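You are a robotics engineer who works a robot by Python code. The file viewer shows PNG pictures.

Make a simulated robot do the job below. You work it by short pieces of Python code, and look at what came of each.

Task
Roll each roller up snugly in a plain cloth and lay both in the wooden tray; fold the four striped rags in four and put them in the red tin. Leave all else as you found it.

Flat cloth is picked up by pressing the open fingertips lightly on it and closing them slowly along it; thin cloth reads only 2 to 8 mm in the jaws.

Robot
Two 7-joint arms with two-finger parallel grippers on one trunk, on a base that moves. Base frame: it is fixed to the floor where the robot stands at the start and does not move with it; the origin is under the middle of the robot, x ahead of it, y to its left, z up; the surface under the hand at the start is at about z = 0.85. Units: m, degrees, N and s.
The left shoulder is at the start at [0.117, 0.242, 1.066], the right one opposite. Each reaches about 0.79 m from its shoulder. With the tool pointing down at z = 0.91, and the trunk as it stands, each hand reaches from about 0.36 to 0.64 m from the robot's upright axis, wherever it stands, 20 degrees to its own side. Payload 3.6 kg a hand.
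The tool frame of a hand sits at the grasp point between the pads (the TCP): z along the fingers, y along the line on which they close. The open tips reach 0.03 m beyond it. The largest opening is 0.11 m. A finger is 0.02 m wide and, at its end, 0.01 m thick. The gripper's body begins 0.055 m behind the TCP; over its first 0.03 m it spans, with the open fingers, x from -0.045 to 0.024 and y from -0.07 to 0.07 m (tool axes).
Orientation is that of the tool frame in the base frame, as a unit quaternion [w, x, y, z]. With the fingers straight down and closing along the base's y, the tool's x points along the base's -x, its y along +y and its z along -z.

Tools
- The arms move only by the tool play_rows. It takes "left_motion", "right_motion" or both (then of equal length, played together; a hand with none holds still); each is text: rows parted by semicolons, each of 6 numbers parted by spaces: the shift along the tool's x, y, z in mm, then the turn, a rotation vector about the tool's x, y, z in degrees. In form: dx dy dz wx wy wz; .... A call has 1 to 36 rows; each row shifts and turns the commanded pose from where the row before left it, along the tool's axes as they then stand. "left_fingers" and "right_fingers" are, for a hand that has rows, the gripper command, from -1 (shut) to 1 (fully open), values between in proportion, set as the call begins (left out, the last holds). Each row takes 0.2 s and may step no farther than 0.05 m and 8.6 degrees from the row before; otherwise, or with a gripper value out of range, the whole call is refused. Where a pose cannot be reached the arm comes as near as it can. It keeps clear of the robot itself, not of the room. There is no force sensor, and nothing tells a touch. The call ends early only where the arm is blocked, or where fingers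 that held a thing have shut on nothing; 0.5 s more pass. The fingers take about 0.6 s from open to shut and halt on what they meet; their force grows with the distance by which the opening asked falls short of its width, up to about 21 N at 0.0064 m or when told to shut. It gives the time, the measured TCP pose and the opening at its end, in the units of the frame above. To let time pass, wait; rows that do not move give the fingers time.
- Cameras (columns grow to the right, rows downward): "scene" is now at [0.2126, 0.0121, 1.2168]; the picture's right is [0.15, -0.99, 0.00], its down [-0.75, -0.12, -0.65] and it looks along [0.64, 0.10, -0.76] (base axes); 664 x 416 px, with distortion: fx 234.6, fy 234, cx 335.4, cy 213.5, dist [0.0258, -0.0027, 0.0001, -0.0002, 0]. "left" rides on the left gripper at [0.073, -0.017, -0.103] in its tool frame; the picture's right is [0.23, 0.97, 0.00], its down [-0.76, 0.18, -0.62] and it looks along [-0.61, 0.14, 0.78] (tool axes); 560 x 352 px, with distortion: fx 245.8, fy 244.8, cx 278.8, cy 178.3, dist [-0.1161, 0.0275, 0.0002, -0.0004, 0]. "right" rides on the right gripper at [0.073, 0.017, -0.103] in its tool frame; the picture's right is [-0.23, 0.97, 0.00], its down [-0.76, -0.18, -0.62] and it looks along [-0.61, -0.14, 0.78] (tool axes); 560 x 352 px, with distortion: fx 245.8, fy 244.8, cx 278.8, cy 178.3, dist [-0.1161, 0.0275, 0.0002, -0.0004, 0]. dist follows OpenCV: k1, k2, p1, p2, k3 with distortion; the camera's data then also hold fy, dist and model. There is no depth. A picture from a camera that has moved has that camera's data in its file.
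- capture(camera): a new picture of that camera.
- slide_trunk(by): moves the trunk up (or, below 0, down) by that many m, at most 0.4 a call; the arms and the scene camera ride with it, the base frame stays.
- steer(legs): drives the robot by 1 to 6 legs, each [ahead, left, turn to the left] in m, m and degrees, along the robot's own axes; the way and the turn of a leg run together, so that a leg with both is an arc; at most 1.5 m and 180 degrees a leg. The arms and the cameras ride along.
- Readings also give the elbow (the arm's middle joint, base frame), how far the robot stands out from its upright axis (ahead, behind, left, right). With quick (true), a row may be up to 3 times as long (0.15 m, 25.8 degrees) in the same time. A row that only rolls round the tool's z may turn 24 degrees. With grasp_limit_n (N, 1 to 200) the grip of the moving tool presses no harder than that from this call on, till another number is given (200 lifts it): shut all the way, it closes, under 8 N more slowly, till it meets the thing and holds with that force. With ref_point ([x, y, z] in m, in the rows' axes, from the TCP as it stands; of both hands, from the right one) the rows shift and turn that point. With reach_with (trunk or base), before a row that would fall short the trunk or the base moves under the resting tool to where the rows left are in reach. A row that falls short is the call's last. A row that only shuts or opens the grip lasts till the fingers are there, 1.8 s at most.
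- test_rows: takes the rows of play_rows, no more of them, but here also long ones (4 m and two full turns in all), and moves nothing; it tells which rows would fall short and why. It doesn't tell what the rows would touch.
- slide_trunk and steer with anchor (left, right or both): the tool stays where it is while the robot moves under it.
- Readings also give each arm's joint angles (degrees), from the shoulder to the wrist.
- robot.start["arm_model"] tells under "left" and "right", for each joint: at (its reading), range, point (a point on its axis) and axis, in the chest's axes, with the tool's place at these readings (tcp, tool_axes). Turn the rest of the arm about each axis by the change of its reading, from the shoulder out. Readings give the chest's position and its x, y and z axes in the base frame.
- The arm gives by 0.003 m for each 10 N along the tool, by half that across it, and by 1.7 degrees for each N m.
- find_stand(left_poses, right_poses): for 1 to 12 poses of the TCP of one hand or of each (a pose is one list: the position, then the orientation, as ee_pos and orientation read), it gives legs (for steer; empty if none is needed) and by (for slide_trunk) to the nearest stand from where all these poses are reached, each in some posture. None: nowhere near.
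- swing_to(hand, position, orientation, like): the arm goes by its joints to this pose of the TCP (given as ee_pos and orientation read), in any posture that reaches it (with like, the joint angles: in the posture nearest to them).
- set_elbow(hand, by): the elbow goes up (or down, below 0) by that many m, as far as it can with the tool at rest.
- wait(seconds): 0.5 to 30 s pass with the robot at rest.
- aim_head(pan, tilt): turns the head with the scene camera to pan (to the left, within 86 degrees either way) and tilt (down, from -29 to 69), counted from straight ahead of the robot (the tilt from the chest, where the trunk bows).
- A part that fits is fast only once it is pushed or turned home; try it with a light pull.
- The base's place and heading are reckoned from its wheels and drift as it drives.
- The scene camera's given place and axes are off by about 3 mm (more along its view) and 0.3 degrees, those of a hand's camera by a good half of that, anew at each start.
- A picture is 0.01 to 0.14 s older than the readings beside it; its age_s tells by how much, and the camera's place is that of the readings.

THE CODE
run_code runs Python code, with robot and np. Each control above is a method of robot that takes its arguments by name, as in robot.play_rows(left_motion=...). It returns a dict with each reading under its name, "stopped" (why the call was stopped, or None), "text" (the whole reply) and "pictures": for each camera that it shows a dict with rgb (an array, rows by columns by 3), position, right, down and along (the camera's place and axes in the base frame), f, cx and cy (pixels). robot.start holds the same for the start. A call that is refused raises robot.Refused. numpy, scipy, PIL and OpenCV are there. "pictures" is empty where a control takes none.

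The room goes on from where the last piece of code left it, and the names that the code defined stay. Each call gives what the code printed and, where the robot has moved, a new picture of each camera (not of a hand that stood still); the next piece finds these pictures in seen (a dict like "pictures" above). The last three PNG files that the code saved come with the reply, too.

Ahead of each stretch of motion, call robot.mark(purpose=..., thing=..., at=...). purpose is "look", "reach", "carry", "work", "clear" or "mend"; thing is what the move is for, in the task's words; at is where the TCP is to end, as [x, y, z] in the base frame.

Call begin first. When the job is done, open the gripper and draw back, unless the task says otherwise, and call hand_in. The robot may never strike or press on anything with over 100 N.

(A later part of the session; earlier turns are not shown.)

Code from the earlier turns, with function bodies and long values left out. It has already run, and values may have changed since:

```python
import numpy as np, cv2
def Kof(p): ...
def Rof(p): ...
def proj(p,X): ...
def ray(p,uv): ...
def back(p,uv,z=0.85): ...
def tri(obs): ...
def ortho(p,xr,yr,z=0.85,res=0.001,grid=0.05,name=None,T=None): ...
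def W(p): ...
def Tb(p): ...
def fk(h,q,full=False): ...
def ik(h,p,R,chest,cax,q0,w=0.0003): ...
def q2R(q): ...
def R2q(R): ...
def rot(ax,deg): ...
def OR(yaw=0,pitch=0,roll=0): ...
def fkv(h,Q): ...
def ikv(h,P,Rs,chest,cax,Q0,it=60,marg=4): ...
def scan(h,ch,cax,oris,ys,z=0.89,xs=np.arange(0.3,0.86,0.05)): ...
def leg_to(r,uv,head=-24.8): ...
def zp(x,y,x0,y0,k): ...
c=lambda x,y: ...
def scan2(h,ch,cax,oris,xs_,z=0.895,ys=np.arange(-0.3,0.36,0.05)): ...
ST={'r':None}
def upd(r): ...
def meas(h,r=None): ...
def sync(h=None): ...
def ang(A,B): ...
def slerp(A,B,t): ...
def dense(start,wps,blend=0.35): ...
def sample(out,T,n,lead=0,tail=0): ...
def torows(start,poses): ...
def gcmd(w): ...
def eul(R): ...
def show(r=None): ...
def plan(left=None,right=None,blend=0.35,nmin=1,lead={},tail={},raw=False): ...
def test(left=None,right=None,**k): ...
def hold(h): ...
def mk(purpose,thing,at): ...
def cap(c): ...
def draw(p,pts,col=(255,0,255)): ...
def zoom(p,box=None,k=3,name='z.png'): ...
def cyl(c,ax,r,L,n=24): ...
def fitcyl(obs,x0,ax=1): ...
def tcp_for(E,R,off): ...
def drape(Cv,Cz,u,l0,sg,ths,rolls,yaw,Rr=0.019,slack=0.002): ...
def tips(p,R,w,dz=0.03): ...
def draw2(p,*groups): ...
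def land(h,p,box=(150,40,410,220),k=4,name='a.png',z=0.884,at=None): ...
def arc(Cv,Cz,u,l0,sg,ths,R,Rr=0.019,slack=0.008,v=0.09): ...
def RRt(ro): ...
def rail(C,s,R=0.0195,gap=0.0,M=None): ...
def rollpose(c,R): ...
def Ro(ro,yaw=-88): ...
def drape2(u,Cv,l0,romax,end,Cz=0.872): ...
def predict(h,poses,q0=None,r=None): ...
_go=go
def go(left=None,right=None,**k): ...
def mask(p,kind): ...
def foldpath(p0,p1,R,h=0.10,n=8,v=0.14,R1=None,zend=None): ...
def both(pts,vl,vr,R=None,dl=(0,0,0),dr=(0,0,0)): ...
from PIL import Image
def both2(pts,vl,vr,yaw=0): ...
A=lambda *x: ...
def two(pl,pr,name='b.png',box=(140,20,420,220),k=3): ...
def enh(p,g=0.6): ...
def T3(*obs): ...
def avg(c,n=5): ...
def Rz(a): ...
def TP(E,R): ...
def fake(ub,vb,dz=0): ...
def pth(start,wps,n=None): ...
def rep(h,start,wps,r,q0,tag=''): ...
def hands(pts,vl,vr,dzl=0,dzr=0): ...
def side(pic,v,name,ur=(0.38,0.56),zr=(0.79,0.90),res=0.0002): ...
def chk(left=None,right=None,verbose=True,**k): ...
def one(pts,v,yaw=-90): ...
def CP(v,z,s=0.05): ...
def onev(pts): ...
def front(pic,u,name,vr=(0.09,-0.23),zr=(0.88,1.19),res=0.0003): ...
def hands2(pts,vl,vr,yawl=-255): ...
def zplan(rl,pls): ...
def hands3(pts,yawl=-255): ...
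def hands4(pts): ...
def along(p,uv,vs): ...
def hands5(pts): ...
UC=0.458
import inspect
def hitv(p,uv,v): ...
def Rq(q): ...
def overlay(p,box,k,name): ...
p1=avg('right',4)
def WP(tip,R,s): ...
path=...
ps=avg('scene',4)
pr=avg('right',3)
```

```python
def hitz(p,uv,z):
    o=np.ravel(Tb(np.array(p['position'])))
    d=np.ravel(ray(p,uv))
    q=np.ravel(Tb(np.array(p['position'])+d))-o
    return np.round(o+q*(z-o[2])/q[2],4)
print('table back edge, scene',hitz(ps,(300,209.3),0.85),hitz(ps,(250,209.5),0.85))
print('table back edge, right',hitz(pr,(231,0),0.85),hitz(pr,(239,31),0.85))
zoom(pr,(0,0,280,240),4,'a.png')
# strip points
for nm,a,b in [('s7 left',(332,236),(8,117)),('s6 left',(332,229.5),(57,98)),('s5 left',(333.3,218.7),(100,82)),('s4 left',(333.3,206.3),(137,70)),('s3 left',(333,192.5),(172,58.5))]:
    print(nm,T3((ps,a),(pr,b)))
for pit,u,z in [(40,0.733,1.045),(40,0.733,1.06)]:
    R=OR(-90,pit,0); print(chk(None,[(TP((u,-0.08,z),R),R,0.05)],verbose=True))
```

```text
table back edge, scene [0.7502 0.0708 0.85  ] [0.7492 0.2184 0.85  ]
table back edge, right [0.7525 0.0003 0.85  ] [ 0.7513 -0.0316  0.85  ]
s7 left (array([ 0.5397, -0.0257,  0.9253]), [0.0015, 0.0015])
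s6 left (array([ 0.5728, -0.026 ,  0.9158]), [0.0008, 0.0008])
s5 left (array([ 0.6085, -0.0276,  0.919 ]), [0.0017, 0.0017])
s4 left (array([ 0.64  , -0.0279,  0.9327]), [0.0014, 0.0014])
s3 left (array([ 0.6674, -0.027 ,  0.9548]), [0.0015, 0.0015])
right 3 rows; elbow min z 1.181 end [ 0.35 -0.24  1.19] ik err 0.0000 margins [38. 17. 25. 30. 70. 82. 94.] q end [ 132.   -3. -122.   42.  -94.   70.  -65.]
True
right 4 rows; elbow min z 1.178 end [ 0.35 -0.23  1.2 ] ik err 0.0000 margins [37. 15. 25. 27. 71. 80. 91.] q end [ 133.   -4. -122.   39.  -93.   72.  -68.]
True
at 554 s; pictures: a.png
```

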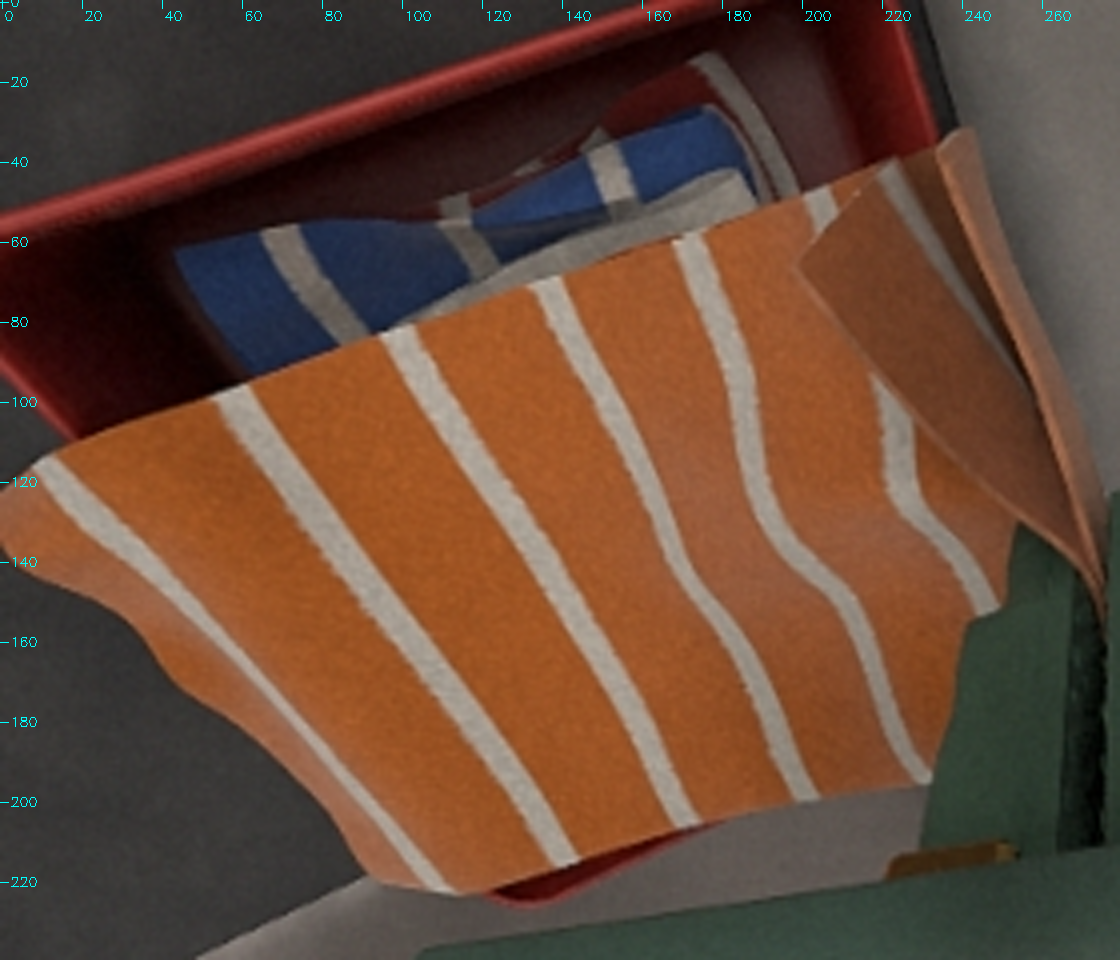

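```python
mk('carry','orange striped rag',(0.713,-0.080,1.058))
r=go(None,one([(0.732,1.036,40,0.035)],-0.080),quiet=True)
print(Tb(A(*ST['r']['right_ee_pos'])),ST['r']['right_grip_width'],ST['r']['stopped'])
ps=avg('scene',4)
zoom(ps,(290,130,430,270),6,'a.png')
pr=avg('right',3)
zoom(pr,(0,0,340,300),3,'b.png')
ortho(pr,(0.52,0.76),(-0.20,0.04),z=0.90,res=0.0003,T=W,name='c.png',grid=0.02)
```

```text
[ 0.7127 -0.0804  1.0596] 0.0032 None
at 555 s; pictures: scene, right, a.png, b.png, c.png
```

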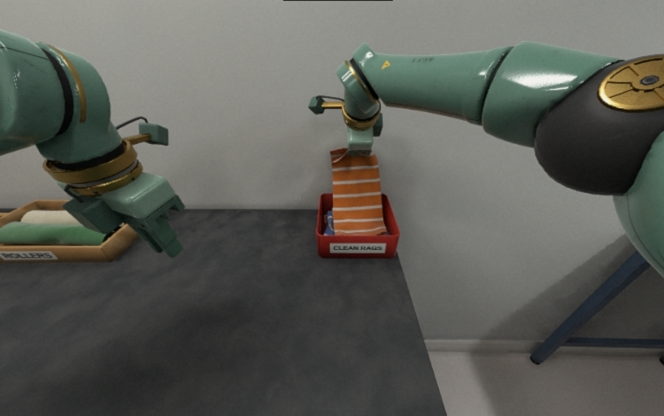

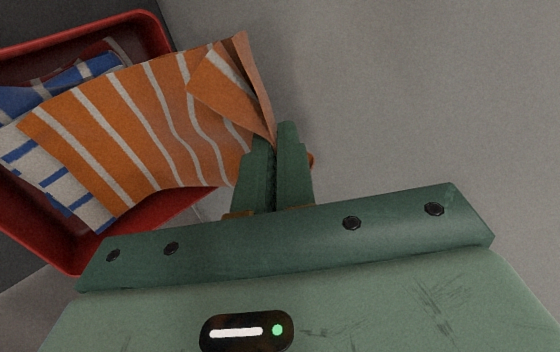

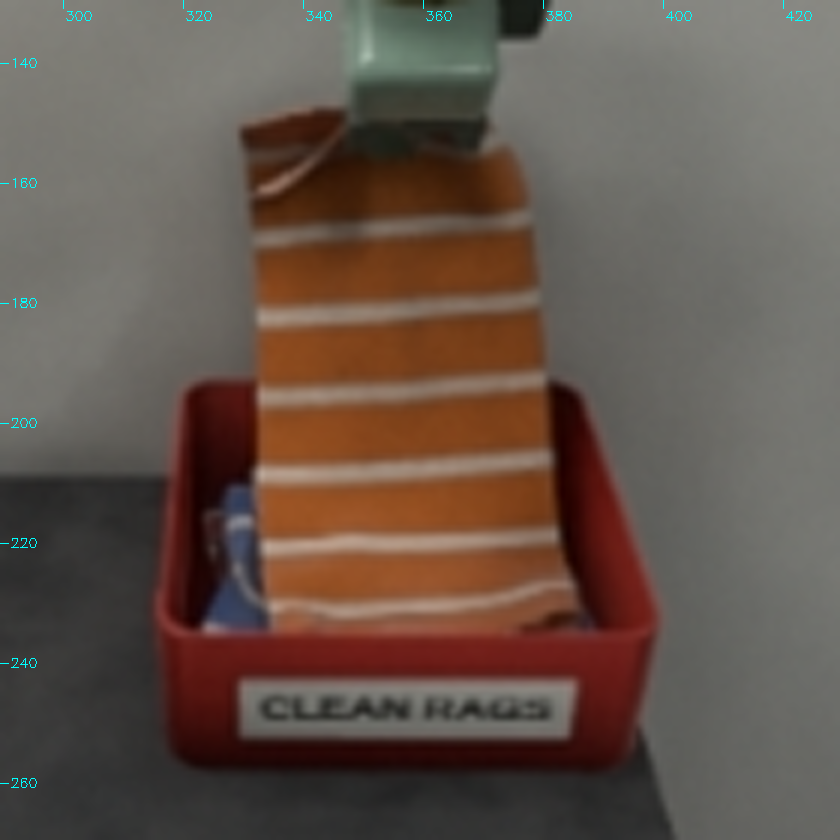

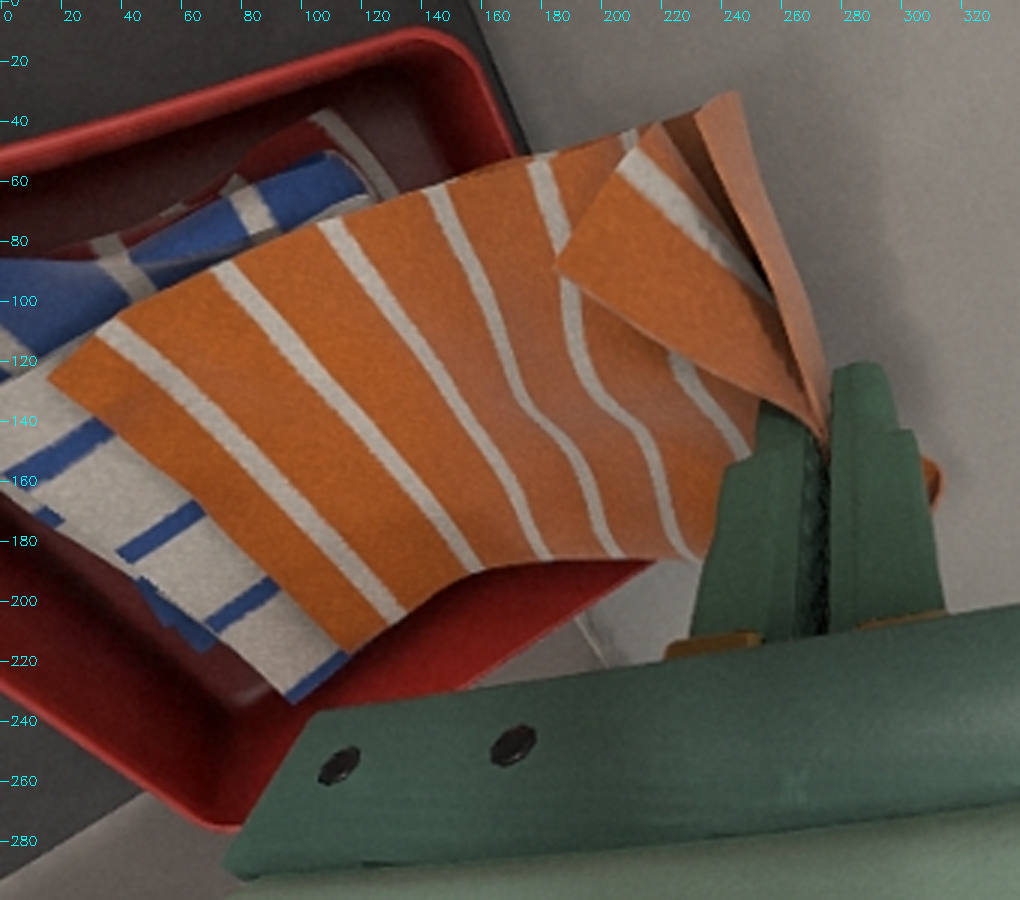

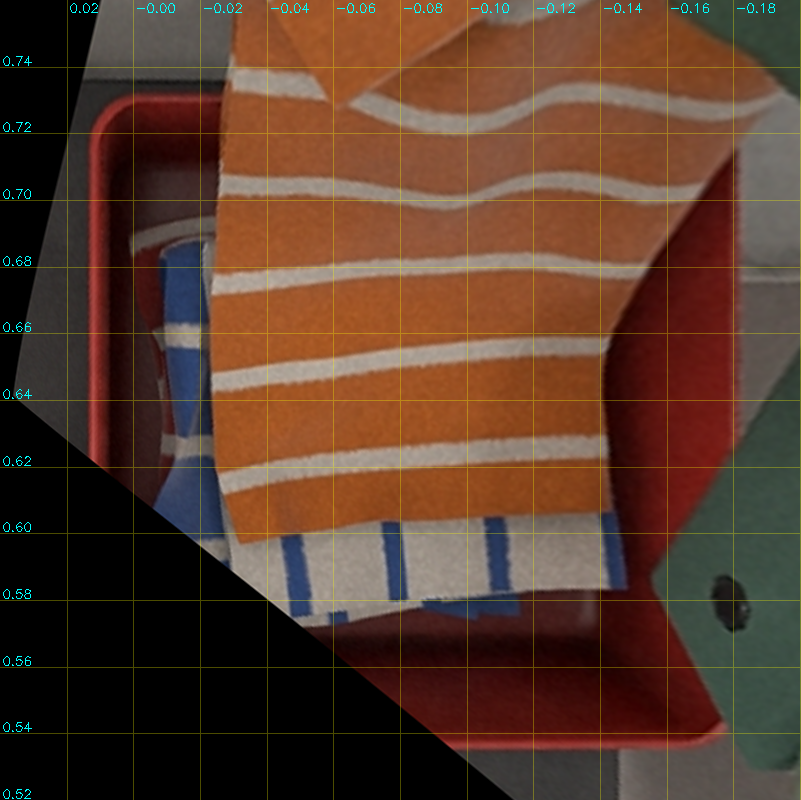

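```python
ps=avg('scene',8); pr=avg('right',6)
zoom(ps,(315,185,400,245),12,'a.png')
L=[('s7',(334.5,230.7),(34,108)),('s6',(333,221),(73,87)),('s5',(332.3,208.7),(109,73.5)),('s4',(332.5,195.8),(144,62)),('s3',(332.3,182.5),(179,52)),('s2',(331.8,169.3),(209,44))]
Rr=[('s7',(385,227.3),(132.5,205)),('s6',(382.3,219),(157.5,190)),('s5',(381.3,206),(181,186)),('s4',(380.3,193),(205,185)),('s3',(379.3,179.5),(229,186))]
for nm,a,b in L+Rr: print(nm,T3((ps,a),(pr,b)))
for z in (0.88,0.885,0.89,0.895): print(z,hitz(pr,(16,125.5),z),hitz(pr,(116,217),z),hitz(pr,(68,168),z),hitz(pr,(97,234),z))
```

```text
s7 (array([ 0.6113, -0.0298,  0.8809]), [0.0024, 0.0024])
s6 (array([ 0.6451, -0.0262,  0.8849]), [0.0021, 0.0021])
s5 (array([ 0.6745, -0.0252,  0.9027]), [0.0013, 0.0013])
s4 (array([ 0.6999, -0.0254,  0.9263]), [0.0015, 0.0015])
s3 (array([ 0.7203, -0.0252,  0.9546]), [0.0012, 0.0012])
s2 (array([ 0.7303, -0.024 ,  0.9873]), [0.0012, 0.0012])
s7 (array([ 0.6244, -0.1543,  0.8799]), [0.0023, 0.0023])
s6 (array([ 0.6553, -0.1528,  0.8827]), [0.0019, 0.0019])
s5 (array([ 0.6779, -0.1508,  0.9074]), [0.0024, 0.0024])
s4 (array([ 0.6964, -0.1482,  0.9354]), [0.0023, 0.0023])
s3 (array([ 0.7104, -0.144 ,  0.9664]), [0.0028, 0.0028])
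0.88 [ 0.5927 -0.034   0.88  ] [ 0.6033 -0.1535  0.88  ] [ 0.6005 -0.0832  0.88  ] [ 0.5775 -0.1586  0.88  ]
0.885 [ 0.5939 -0.0335  0.885 ] [ 0.6043 -0.1507  0.885 ] [ 0.6016 -0.0818  0.885 ] [ 0.579  -0.1558  0.885 ]
0.89 [ 0.5951 -0.033   0.89  ] [ 0.6054 -0.148   0.89  ] [ 0.6026 -0.0804  0.89  ] [ 0.5805 -0.1529  0.89  ]
0.895 [ 0.5964 -0.0324  0.895 ] [ 0.6064 -0.1453  0.895 ] [ 0.6037 -0.0789  0.895 ] [ 0.5821 -0.1501  0.895 ]
at 555 s; pictures: a.png
```

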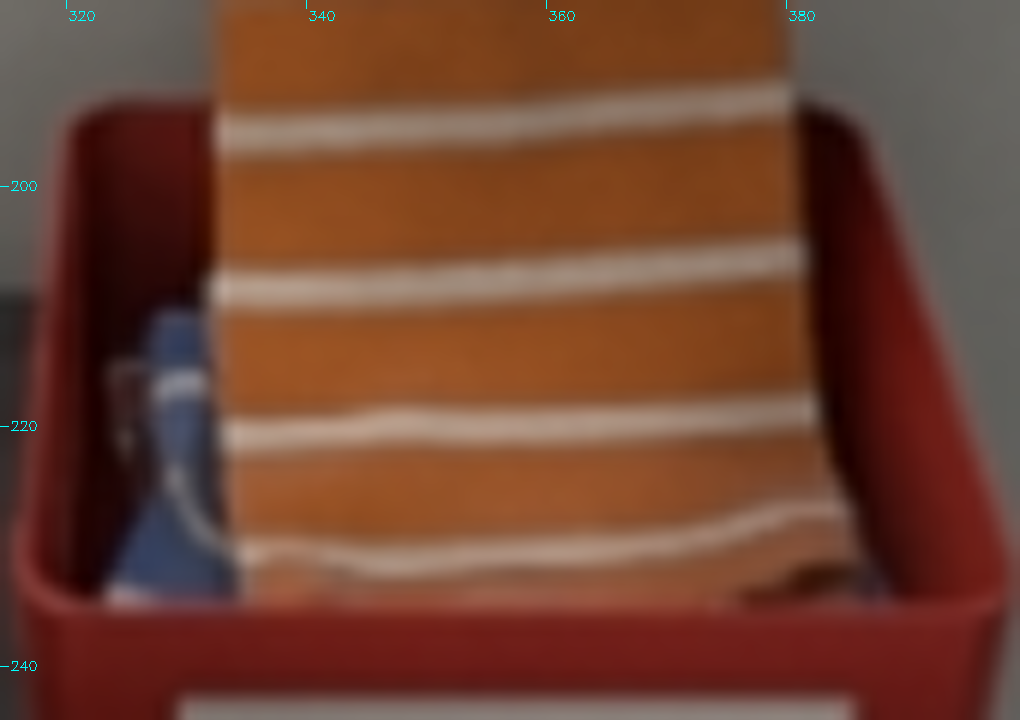

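```python
mk('work','orange striped rag',(0.608,-0.090,0.948))
pts=[(0.708,-0.082,1.019,-89,32,0.05),(0.690,-0.084,1.003,-88,27,0.05),(0.665,-0.086,0.983,-87,25,0.05),(0.641,-0.088,0.956,-86,26,0.05),(0.623,-0.089,0.923,-86,28,0.04)]
r=go(None,onev(pts),quiet=True)
print(Tb(A(*ST['r']['right_ee_pos'])),ST['r']['right_grip_width'],ST['r']['stopped'])
ps=avg('scene',4)
zoom(ps,(290,150,430,270),7,'a.png')
pr=avg('right',4)
zoom(pr,(100,0,480,240),3,'b.png')
ortho(pr,(0.52,0.76),(-0.20,0.04),z=0.89,res=0.0003,T=W,name='c.png',grid=0.02)
```

```text
[ 0.6089 -0.0893  0.9504] 0.0032 None
at 559 s; pictures: scene, right, a.png, b.png, c.png
```

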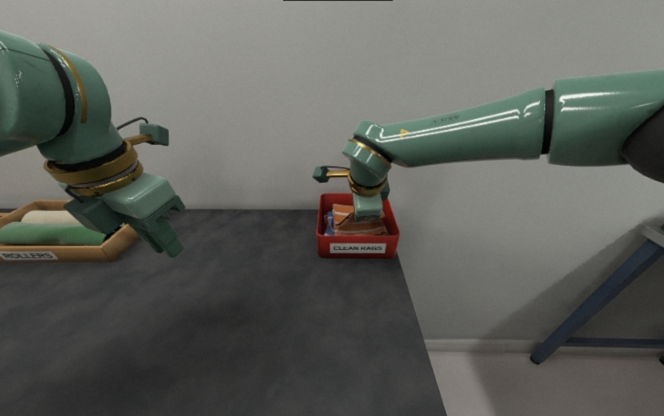

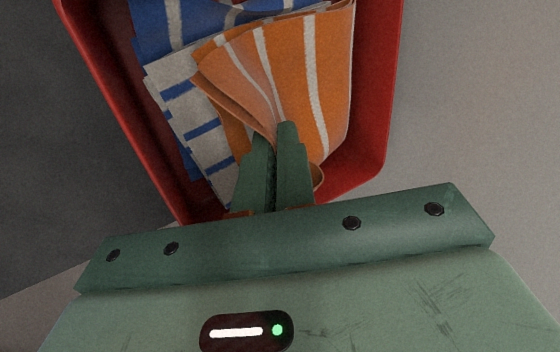

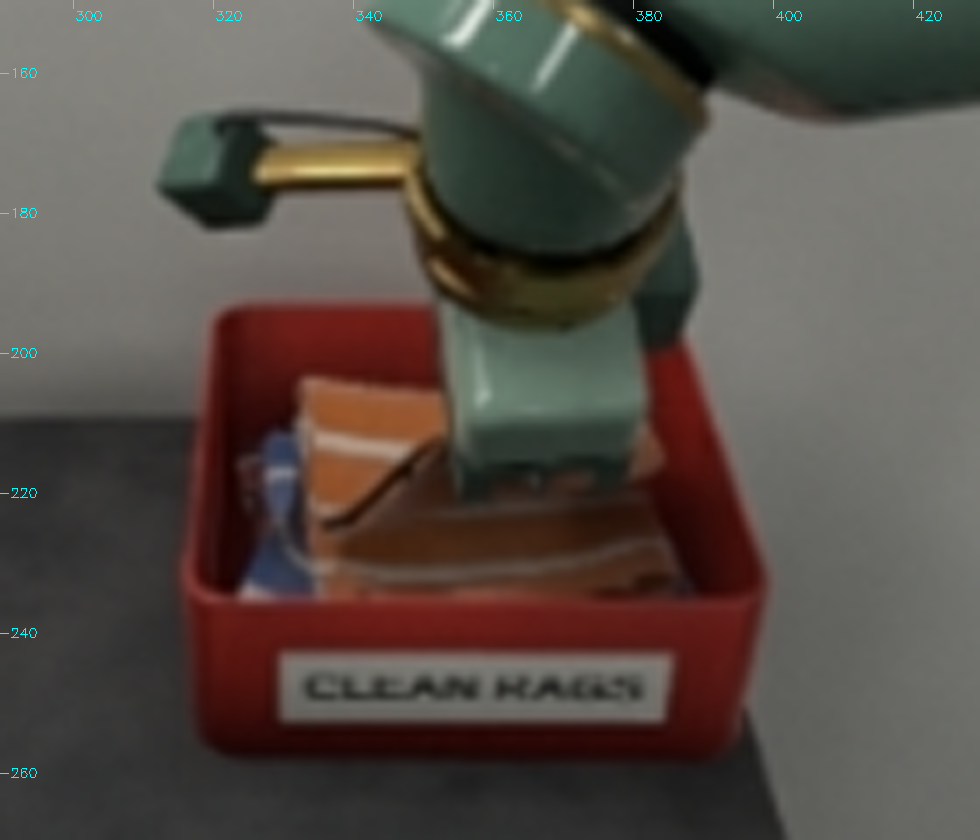

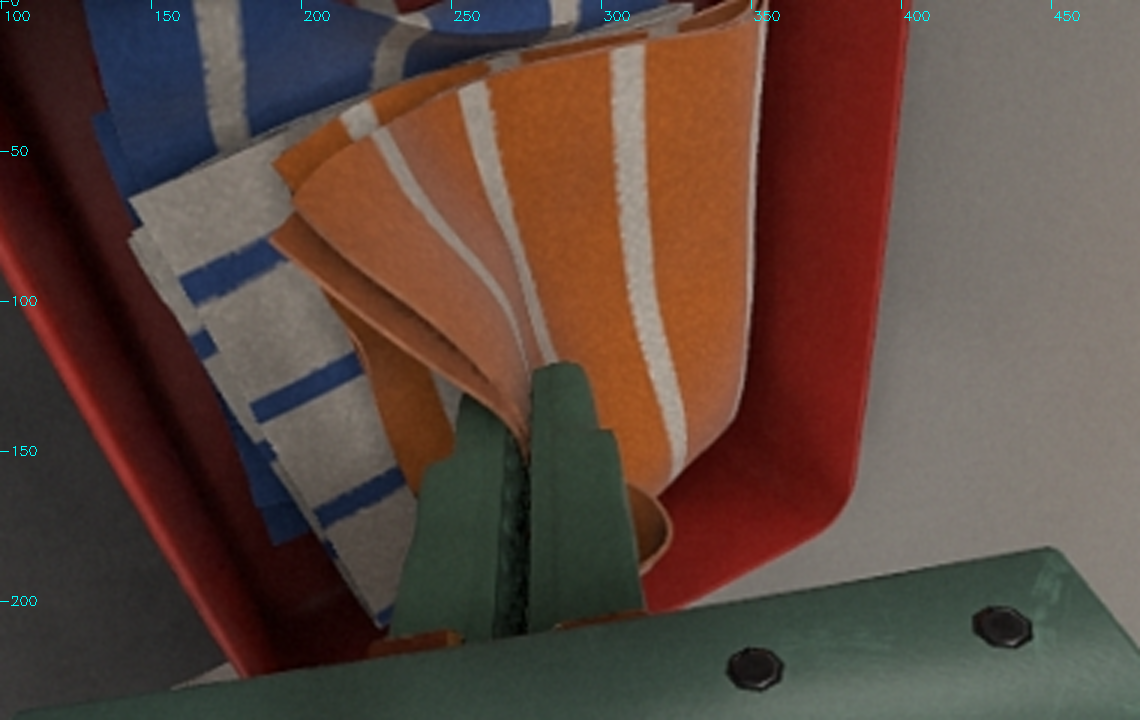

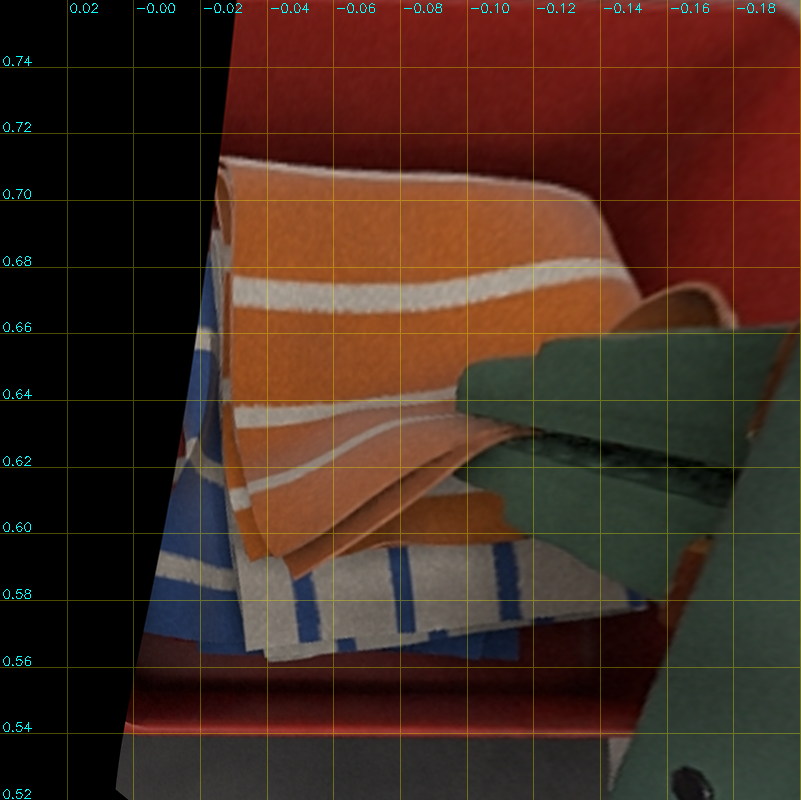

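```python
mk('clear','orange striped rag',(0.575,-0.09,1.028))
pts=[(0.606,-0.090,0.940,-86,28,0.04),(0.585,-0.090,1.0,-88,20,0.08)]
r=go(None,onev(pts),rg=0.018,lead={'right':1},quiet=True)
print(Tb(A(*ST['r']['right_ee_pos'])),ST['r']['right_grip_width'],ST['r']['stopped'])
ps=avg('scene',4)
zoom(ps,(290,150,430,270),7,'a.png')
pr=avg('right',4)
zoom(pr,(150,0,480,220),3,'b.png')
ortho(pr,(0.52,0.76),(-0.20,0.04),z=0.89,res=0.0003,T=W,name='c.png',grid=0.02)
```

```text
[ 0.5749 -0.0902  1.0293] 0.0182 None
at 562 s; pictures: scene, right, a.png, b.png, c.png
```

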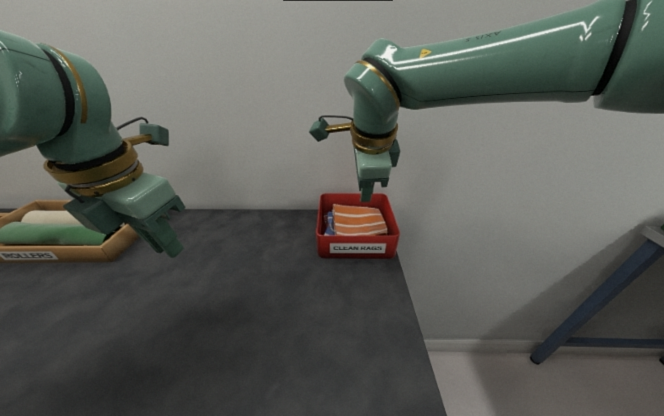

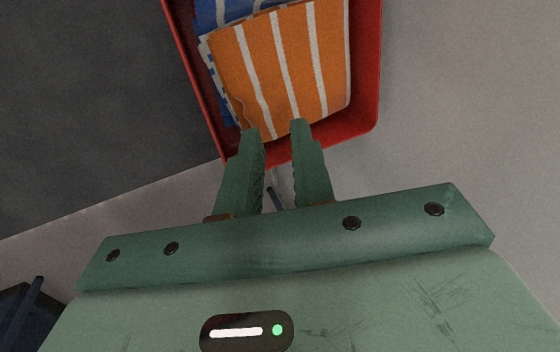

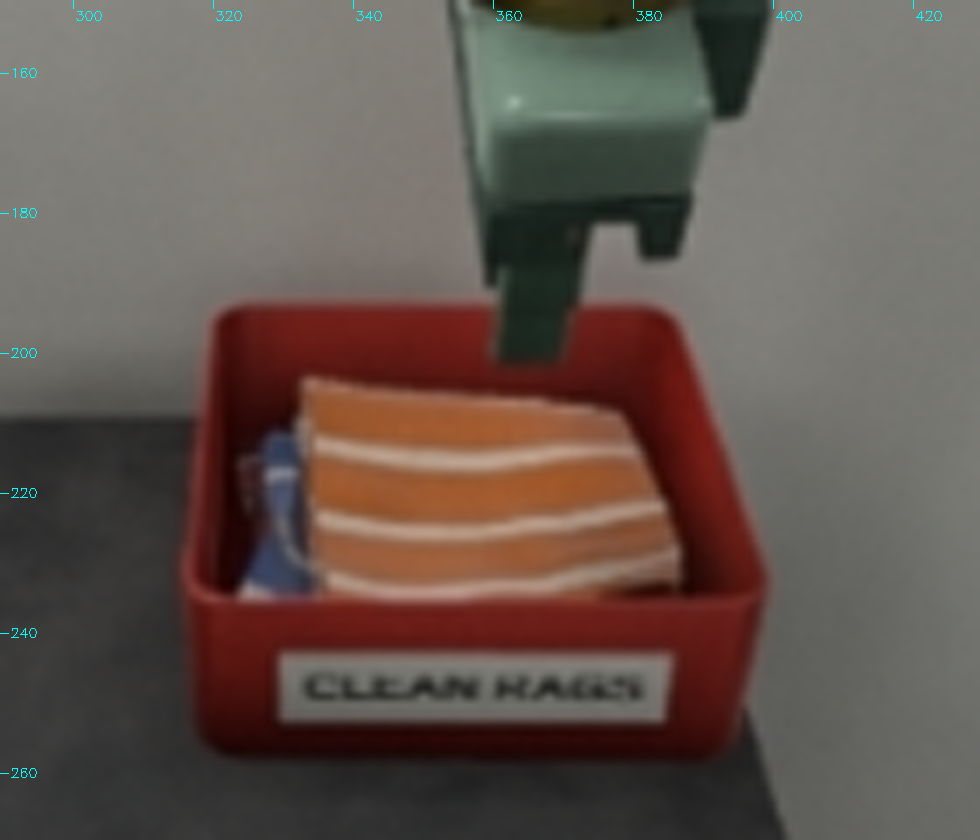

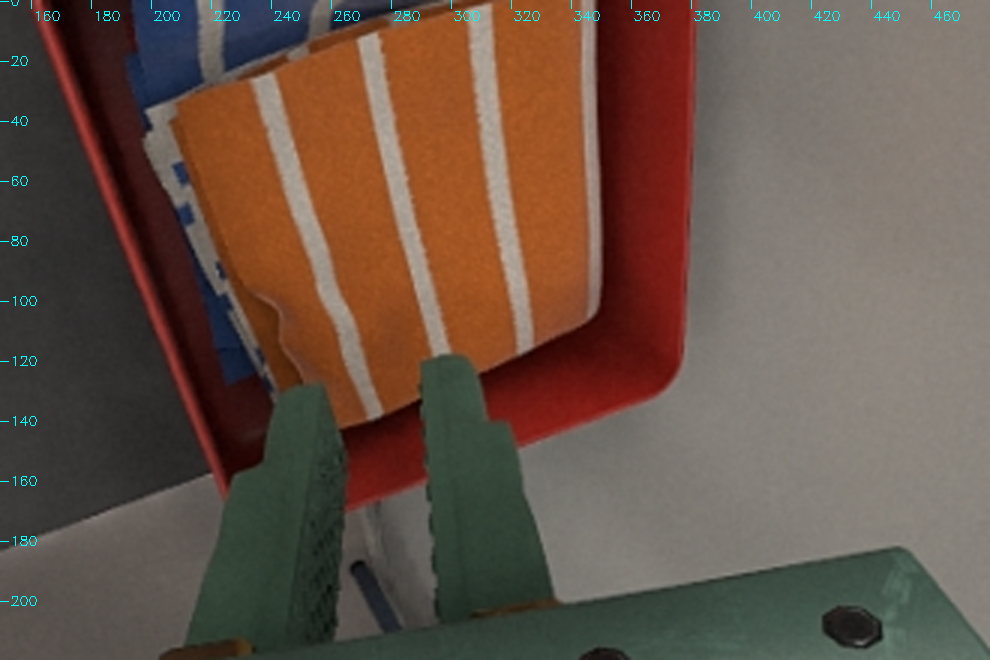

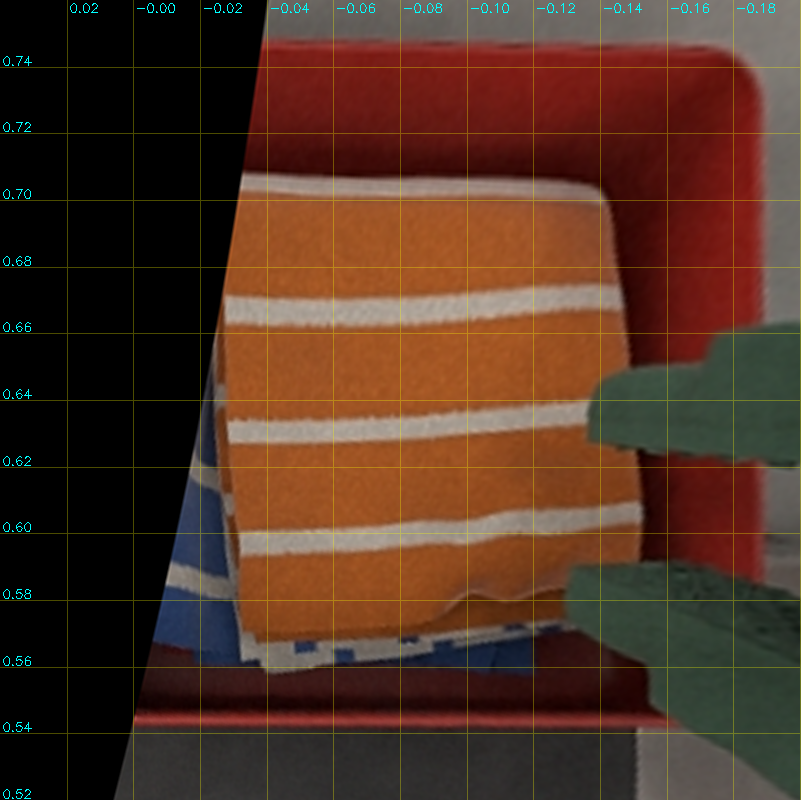

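```python
pr_top=pr; ps_top=ps
mk('clear','striped rags in the red tin',(0.44,-0.22,1.06))
Rr_=OR(-100,8,0)
r=go([(A(0.41,0.23,1.05),None,0.05)],[(A(0.44,-0.22,1.06),Rr_,0.12)],lg=0.11,rg=0.11,quiet=True)
print(ST['r']['text'][:700])
ps=avg('scene',8)
zoom(ps,(290,170,430,270),7,'a.png')
zoom(ps,(0,170,200,290),5,'b.png')
pl=avg('left',4); pr=avg('right',4)
two(pl,pr,'c.png',box=(0,0,560,352),k=1) 
```

```text
t: 563.7
left_ee_pos: [0.471, 0.0379, 1.0514]
left_orientation: [0.005, 0.921, -0.381, 0.087]
left_grip_width: 0.1101
left_joint angles: [123.2, 59.2, -76.9, 118.2, 152.2, -132.9, -89.9]
left_elbow: [0.409, 0.3191, 1.13]
right_ee_pos: [0.3071, -0.3846, 1.0614]
right_orientation: [0.055, 0.884, 0.462, 0.041]
right_grip_width: 0.1101
right_joint angles: [152.7, 40.0, -115.2, 108.6, -92.8, 100.4, -50.7]
right_elbow: [0.0328, -0.5171, 1.247]
left joints allow a turn about the tool's z of: [100.0, -290.0]
right joints allow a turn about the tool's z of: [220.0, -120.0]
trunk travel left (down, up): [-0.186, 0.577]
robot x, y, heading: [-0.0639, -0.0053, -24.9]
stands out: [0.57, 0.32, 0.56, 0.49]
at 564 s; pictures: scene, right, left, a.png, b.png, c.png
```

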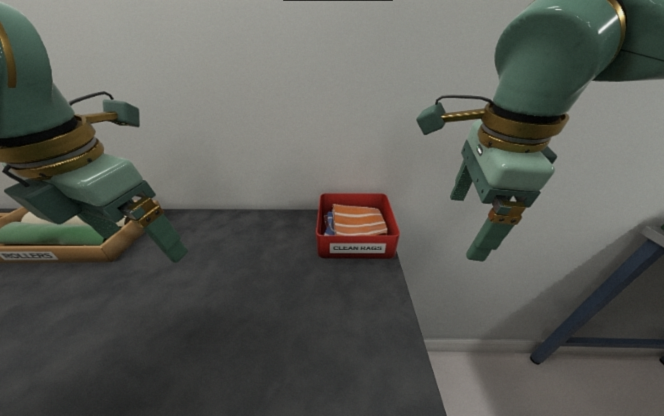

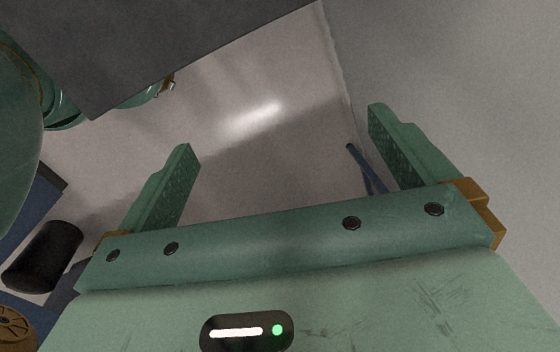

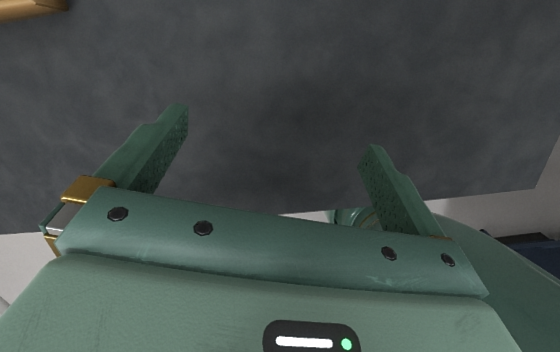

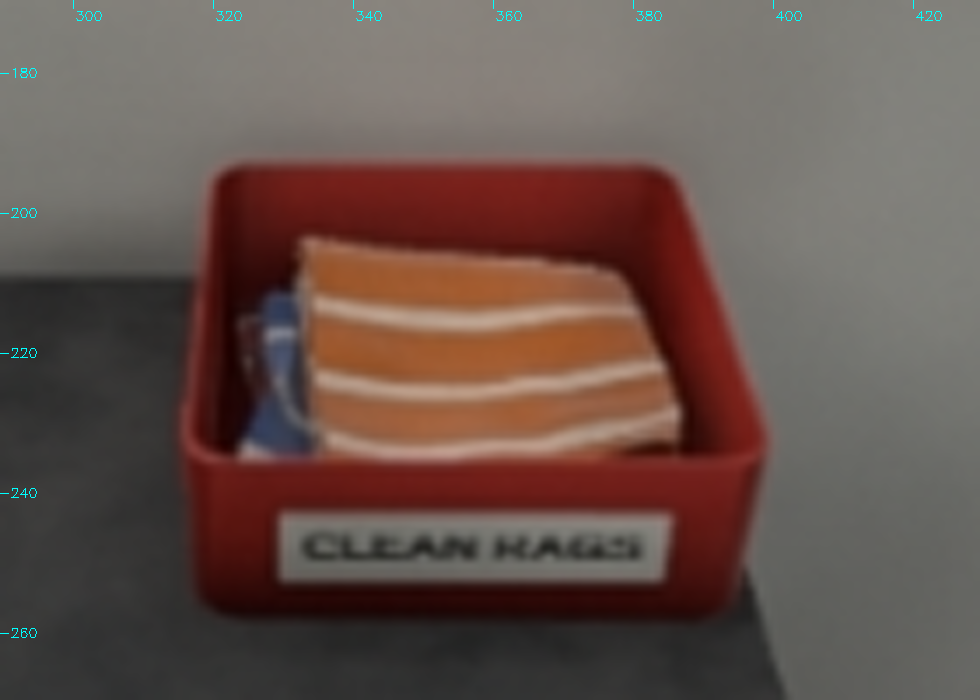

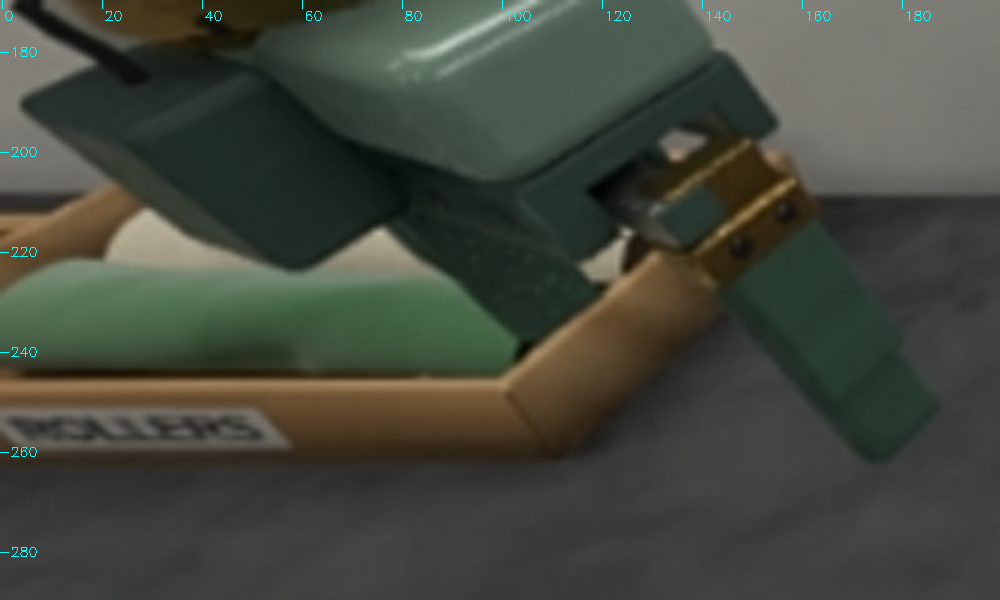

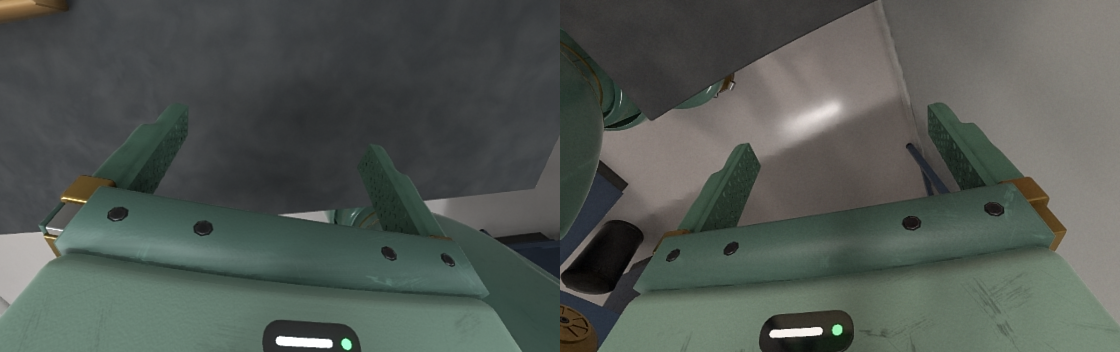

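```python
for nm,a,b in [('fold right',(378,208.5),(349,105)),('s1 right',(386.5,228.5),(275,138)),('s2 left',(334.7,223.5),(273,11)),('s1 left',(336.5,232),(237,25)),('s3 left',(334.5,213),(311,2))]:
    print(nm,T3((ps_top,a),(pr_top,b)))
print('black thing on floor',hitz(pr,(68,235),0.0),hitz(pr,(25,285),0.0),hitz(pr,(25,285),0.3))
zoom(pr,(0,150,160,352),4,'a.png')
p0=robot.start['pictures']['scene']
Image.fromarray(np.vstack([p0['rgb'],ps['rgb']])).resize((996,1248),Image.BICUBIC).save('b.png')
```

```text
fold right (array([ 0.7138, -0.1513,  0.8762]), [0.0021, 0.0021])
s1 right (array([ 0.6074, -0.1539,  0.8899]), [0.0022, 0.0022])
s2 left (array([ 0.6327, -0.0305,  0.8869]), [0.0021, 0.0021])
s1 left (array([ 0.5974, -0.0345,  0.8886]), [0.0024, 0.0024])
s3 left (array([ 0.667 , -0.0299,  0.8947]), [0.0021, 0.0021])
black thing on floor [-1.1754 -0.7323  0.    ] [-1.9673 -0.9678  0.    ] [-1.345  -0.7578  0.3   ]
at 564 s; pictures: a.png, b.png
```

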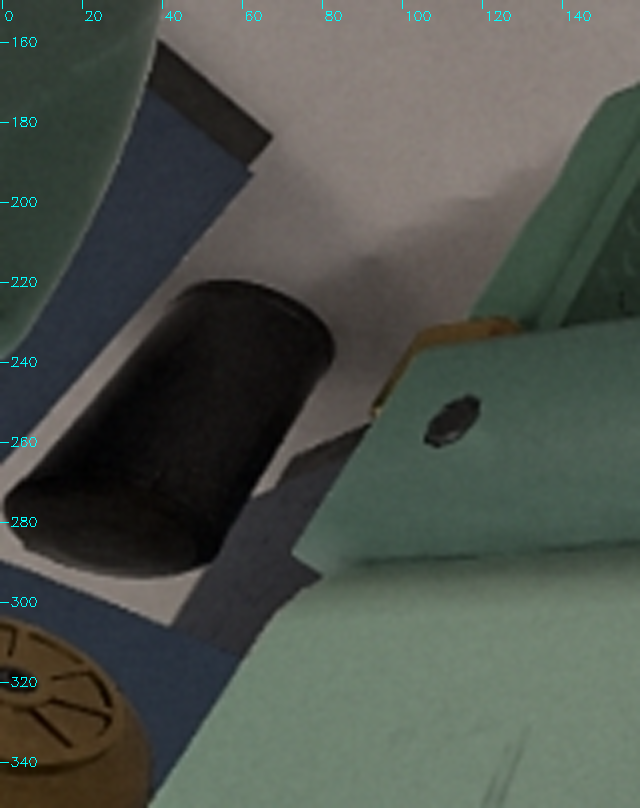

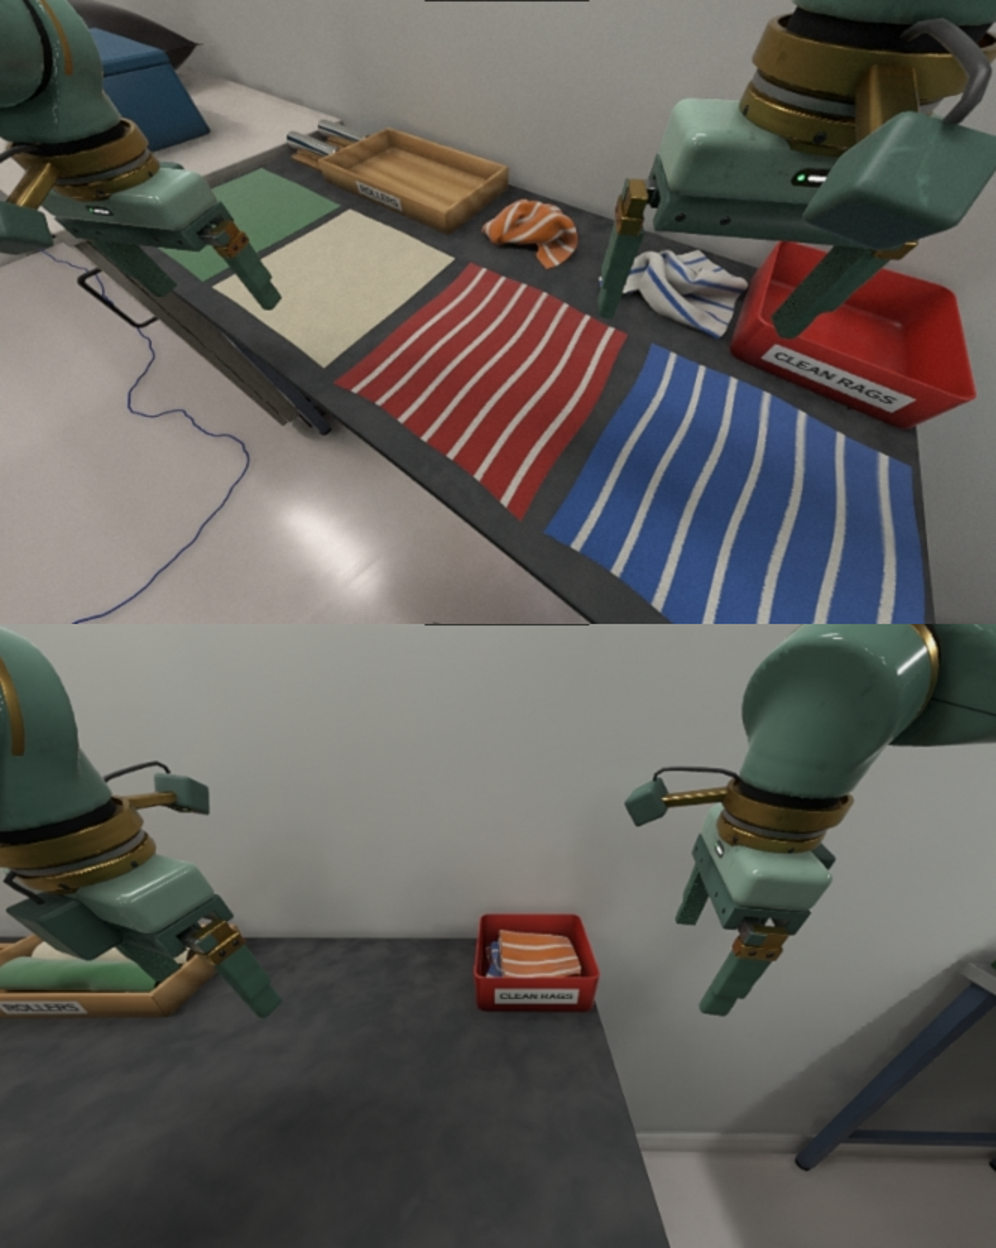

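Request:
hand_in()

```text
Handed in.
```

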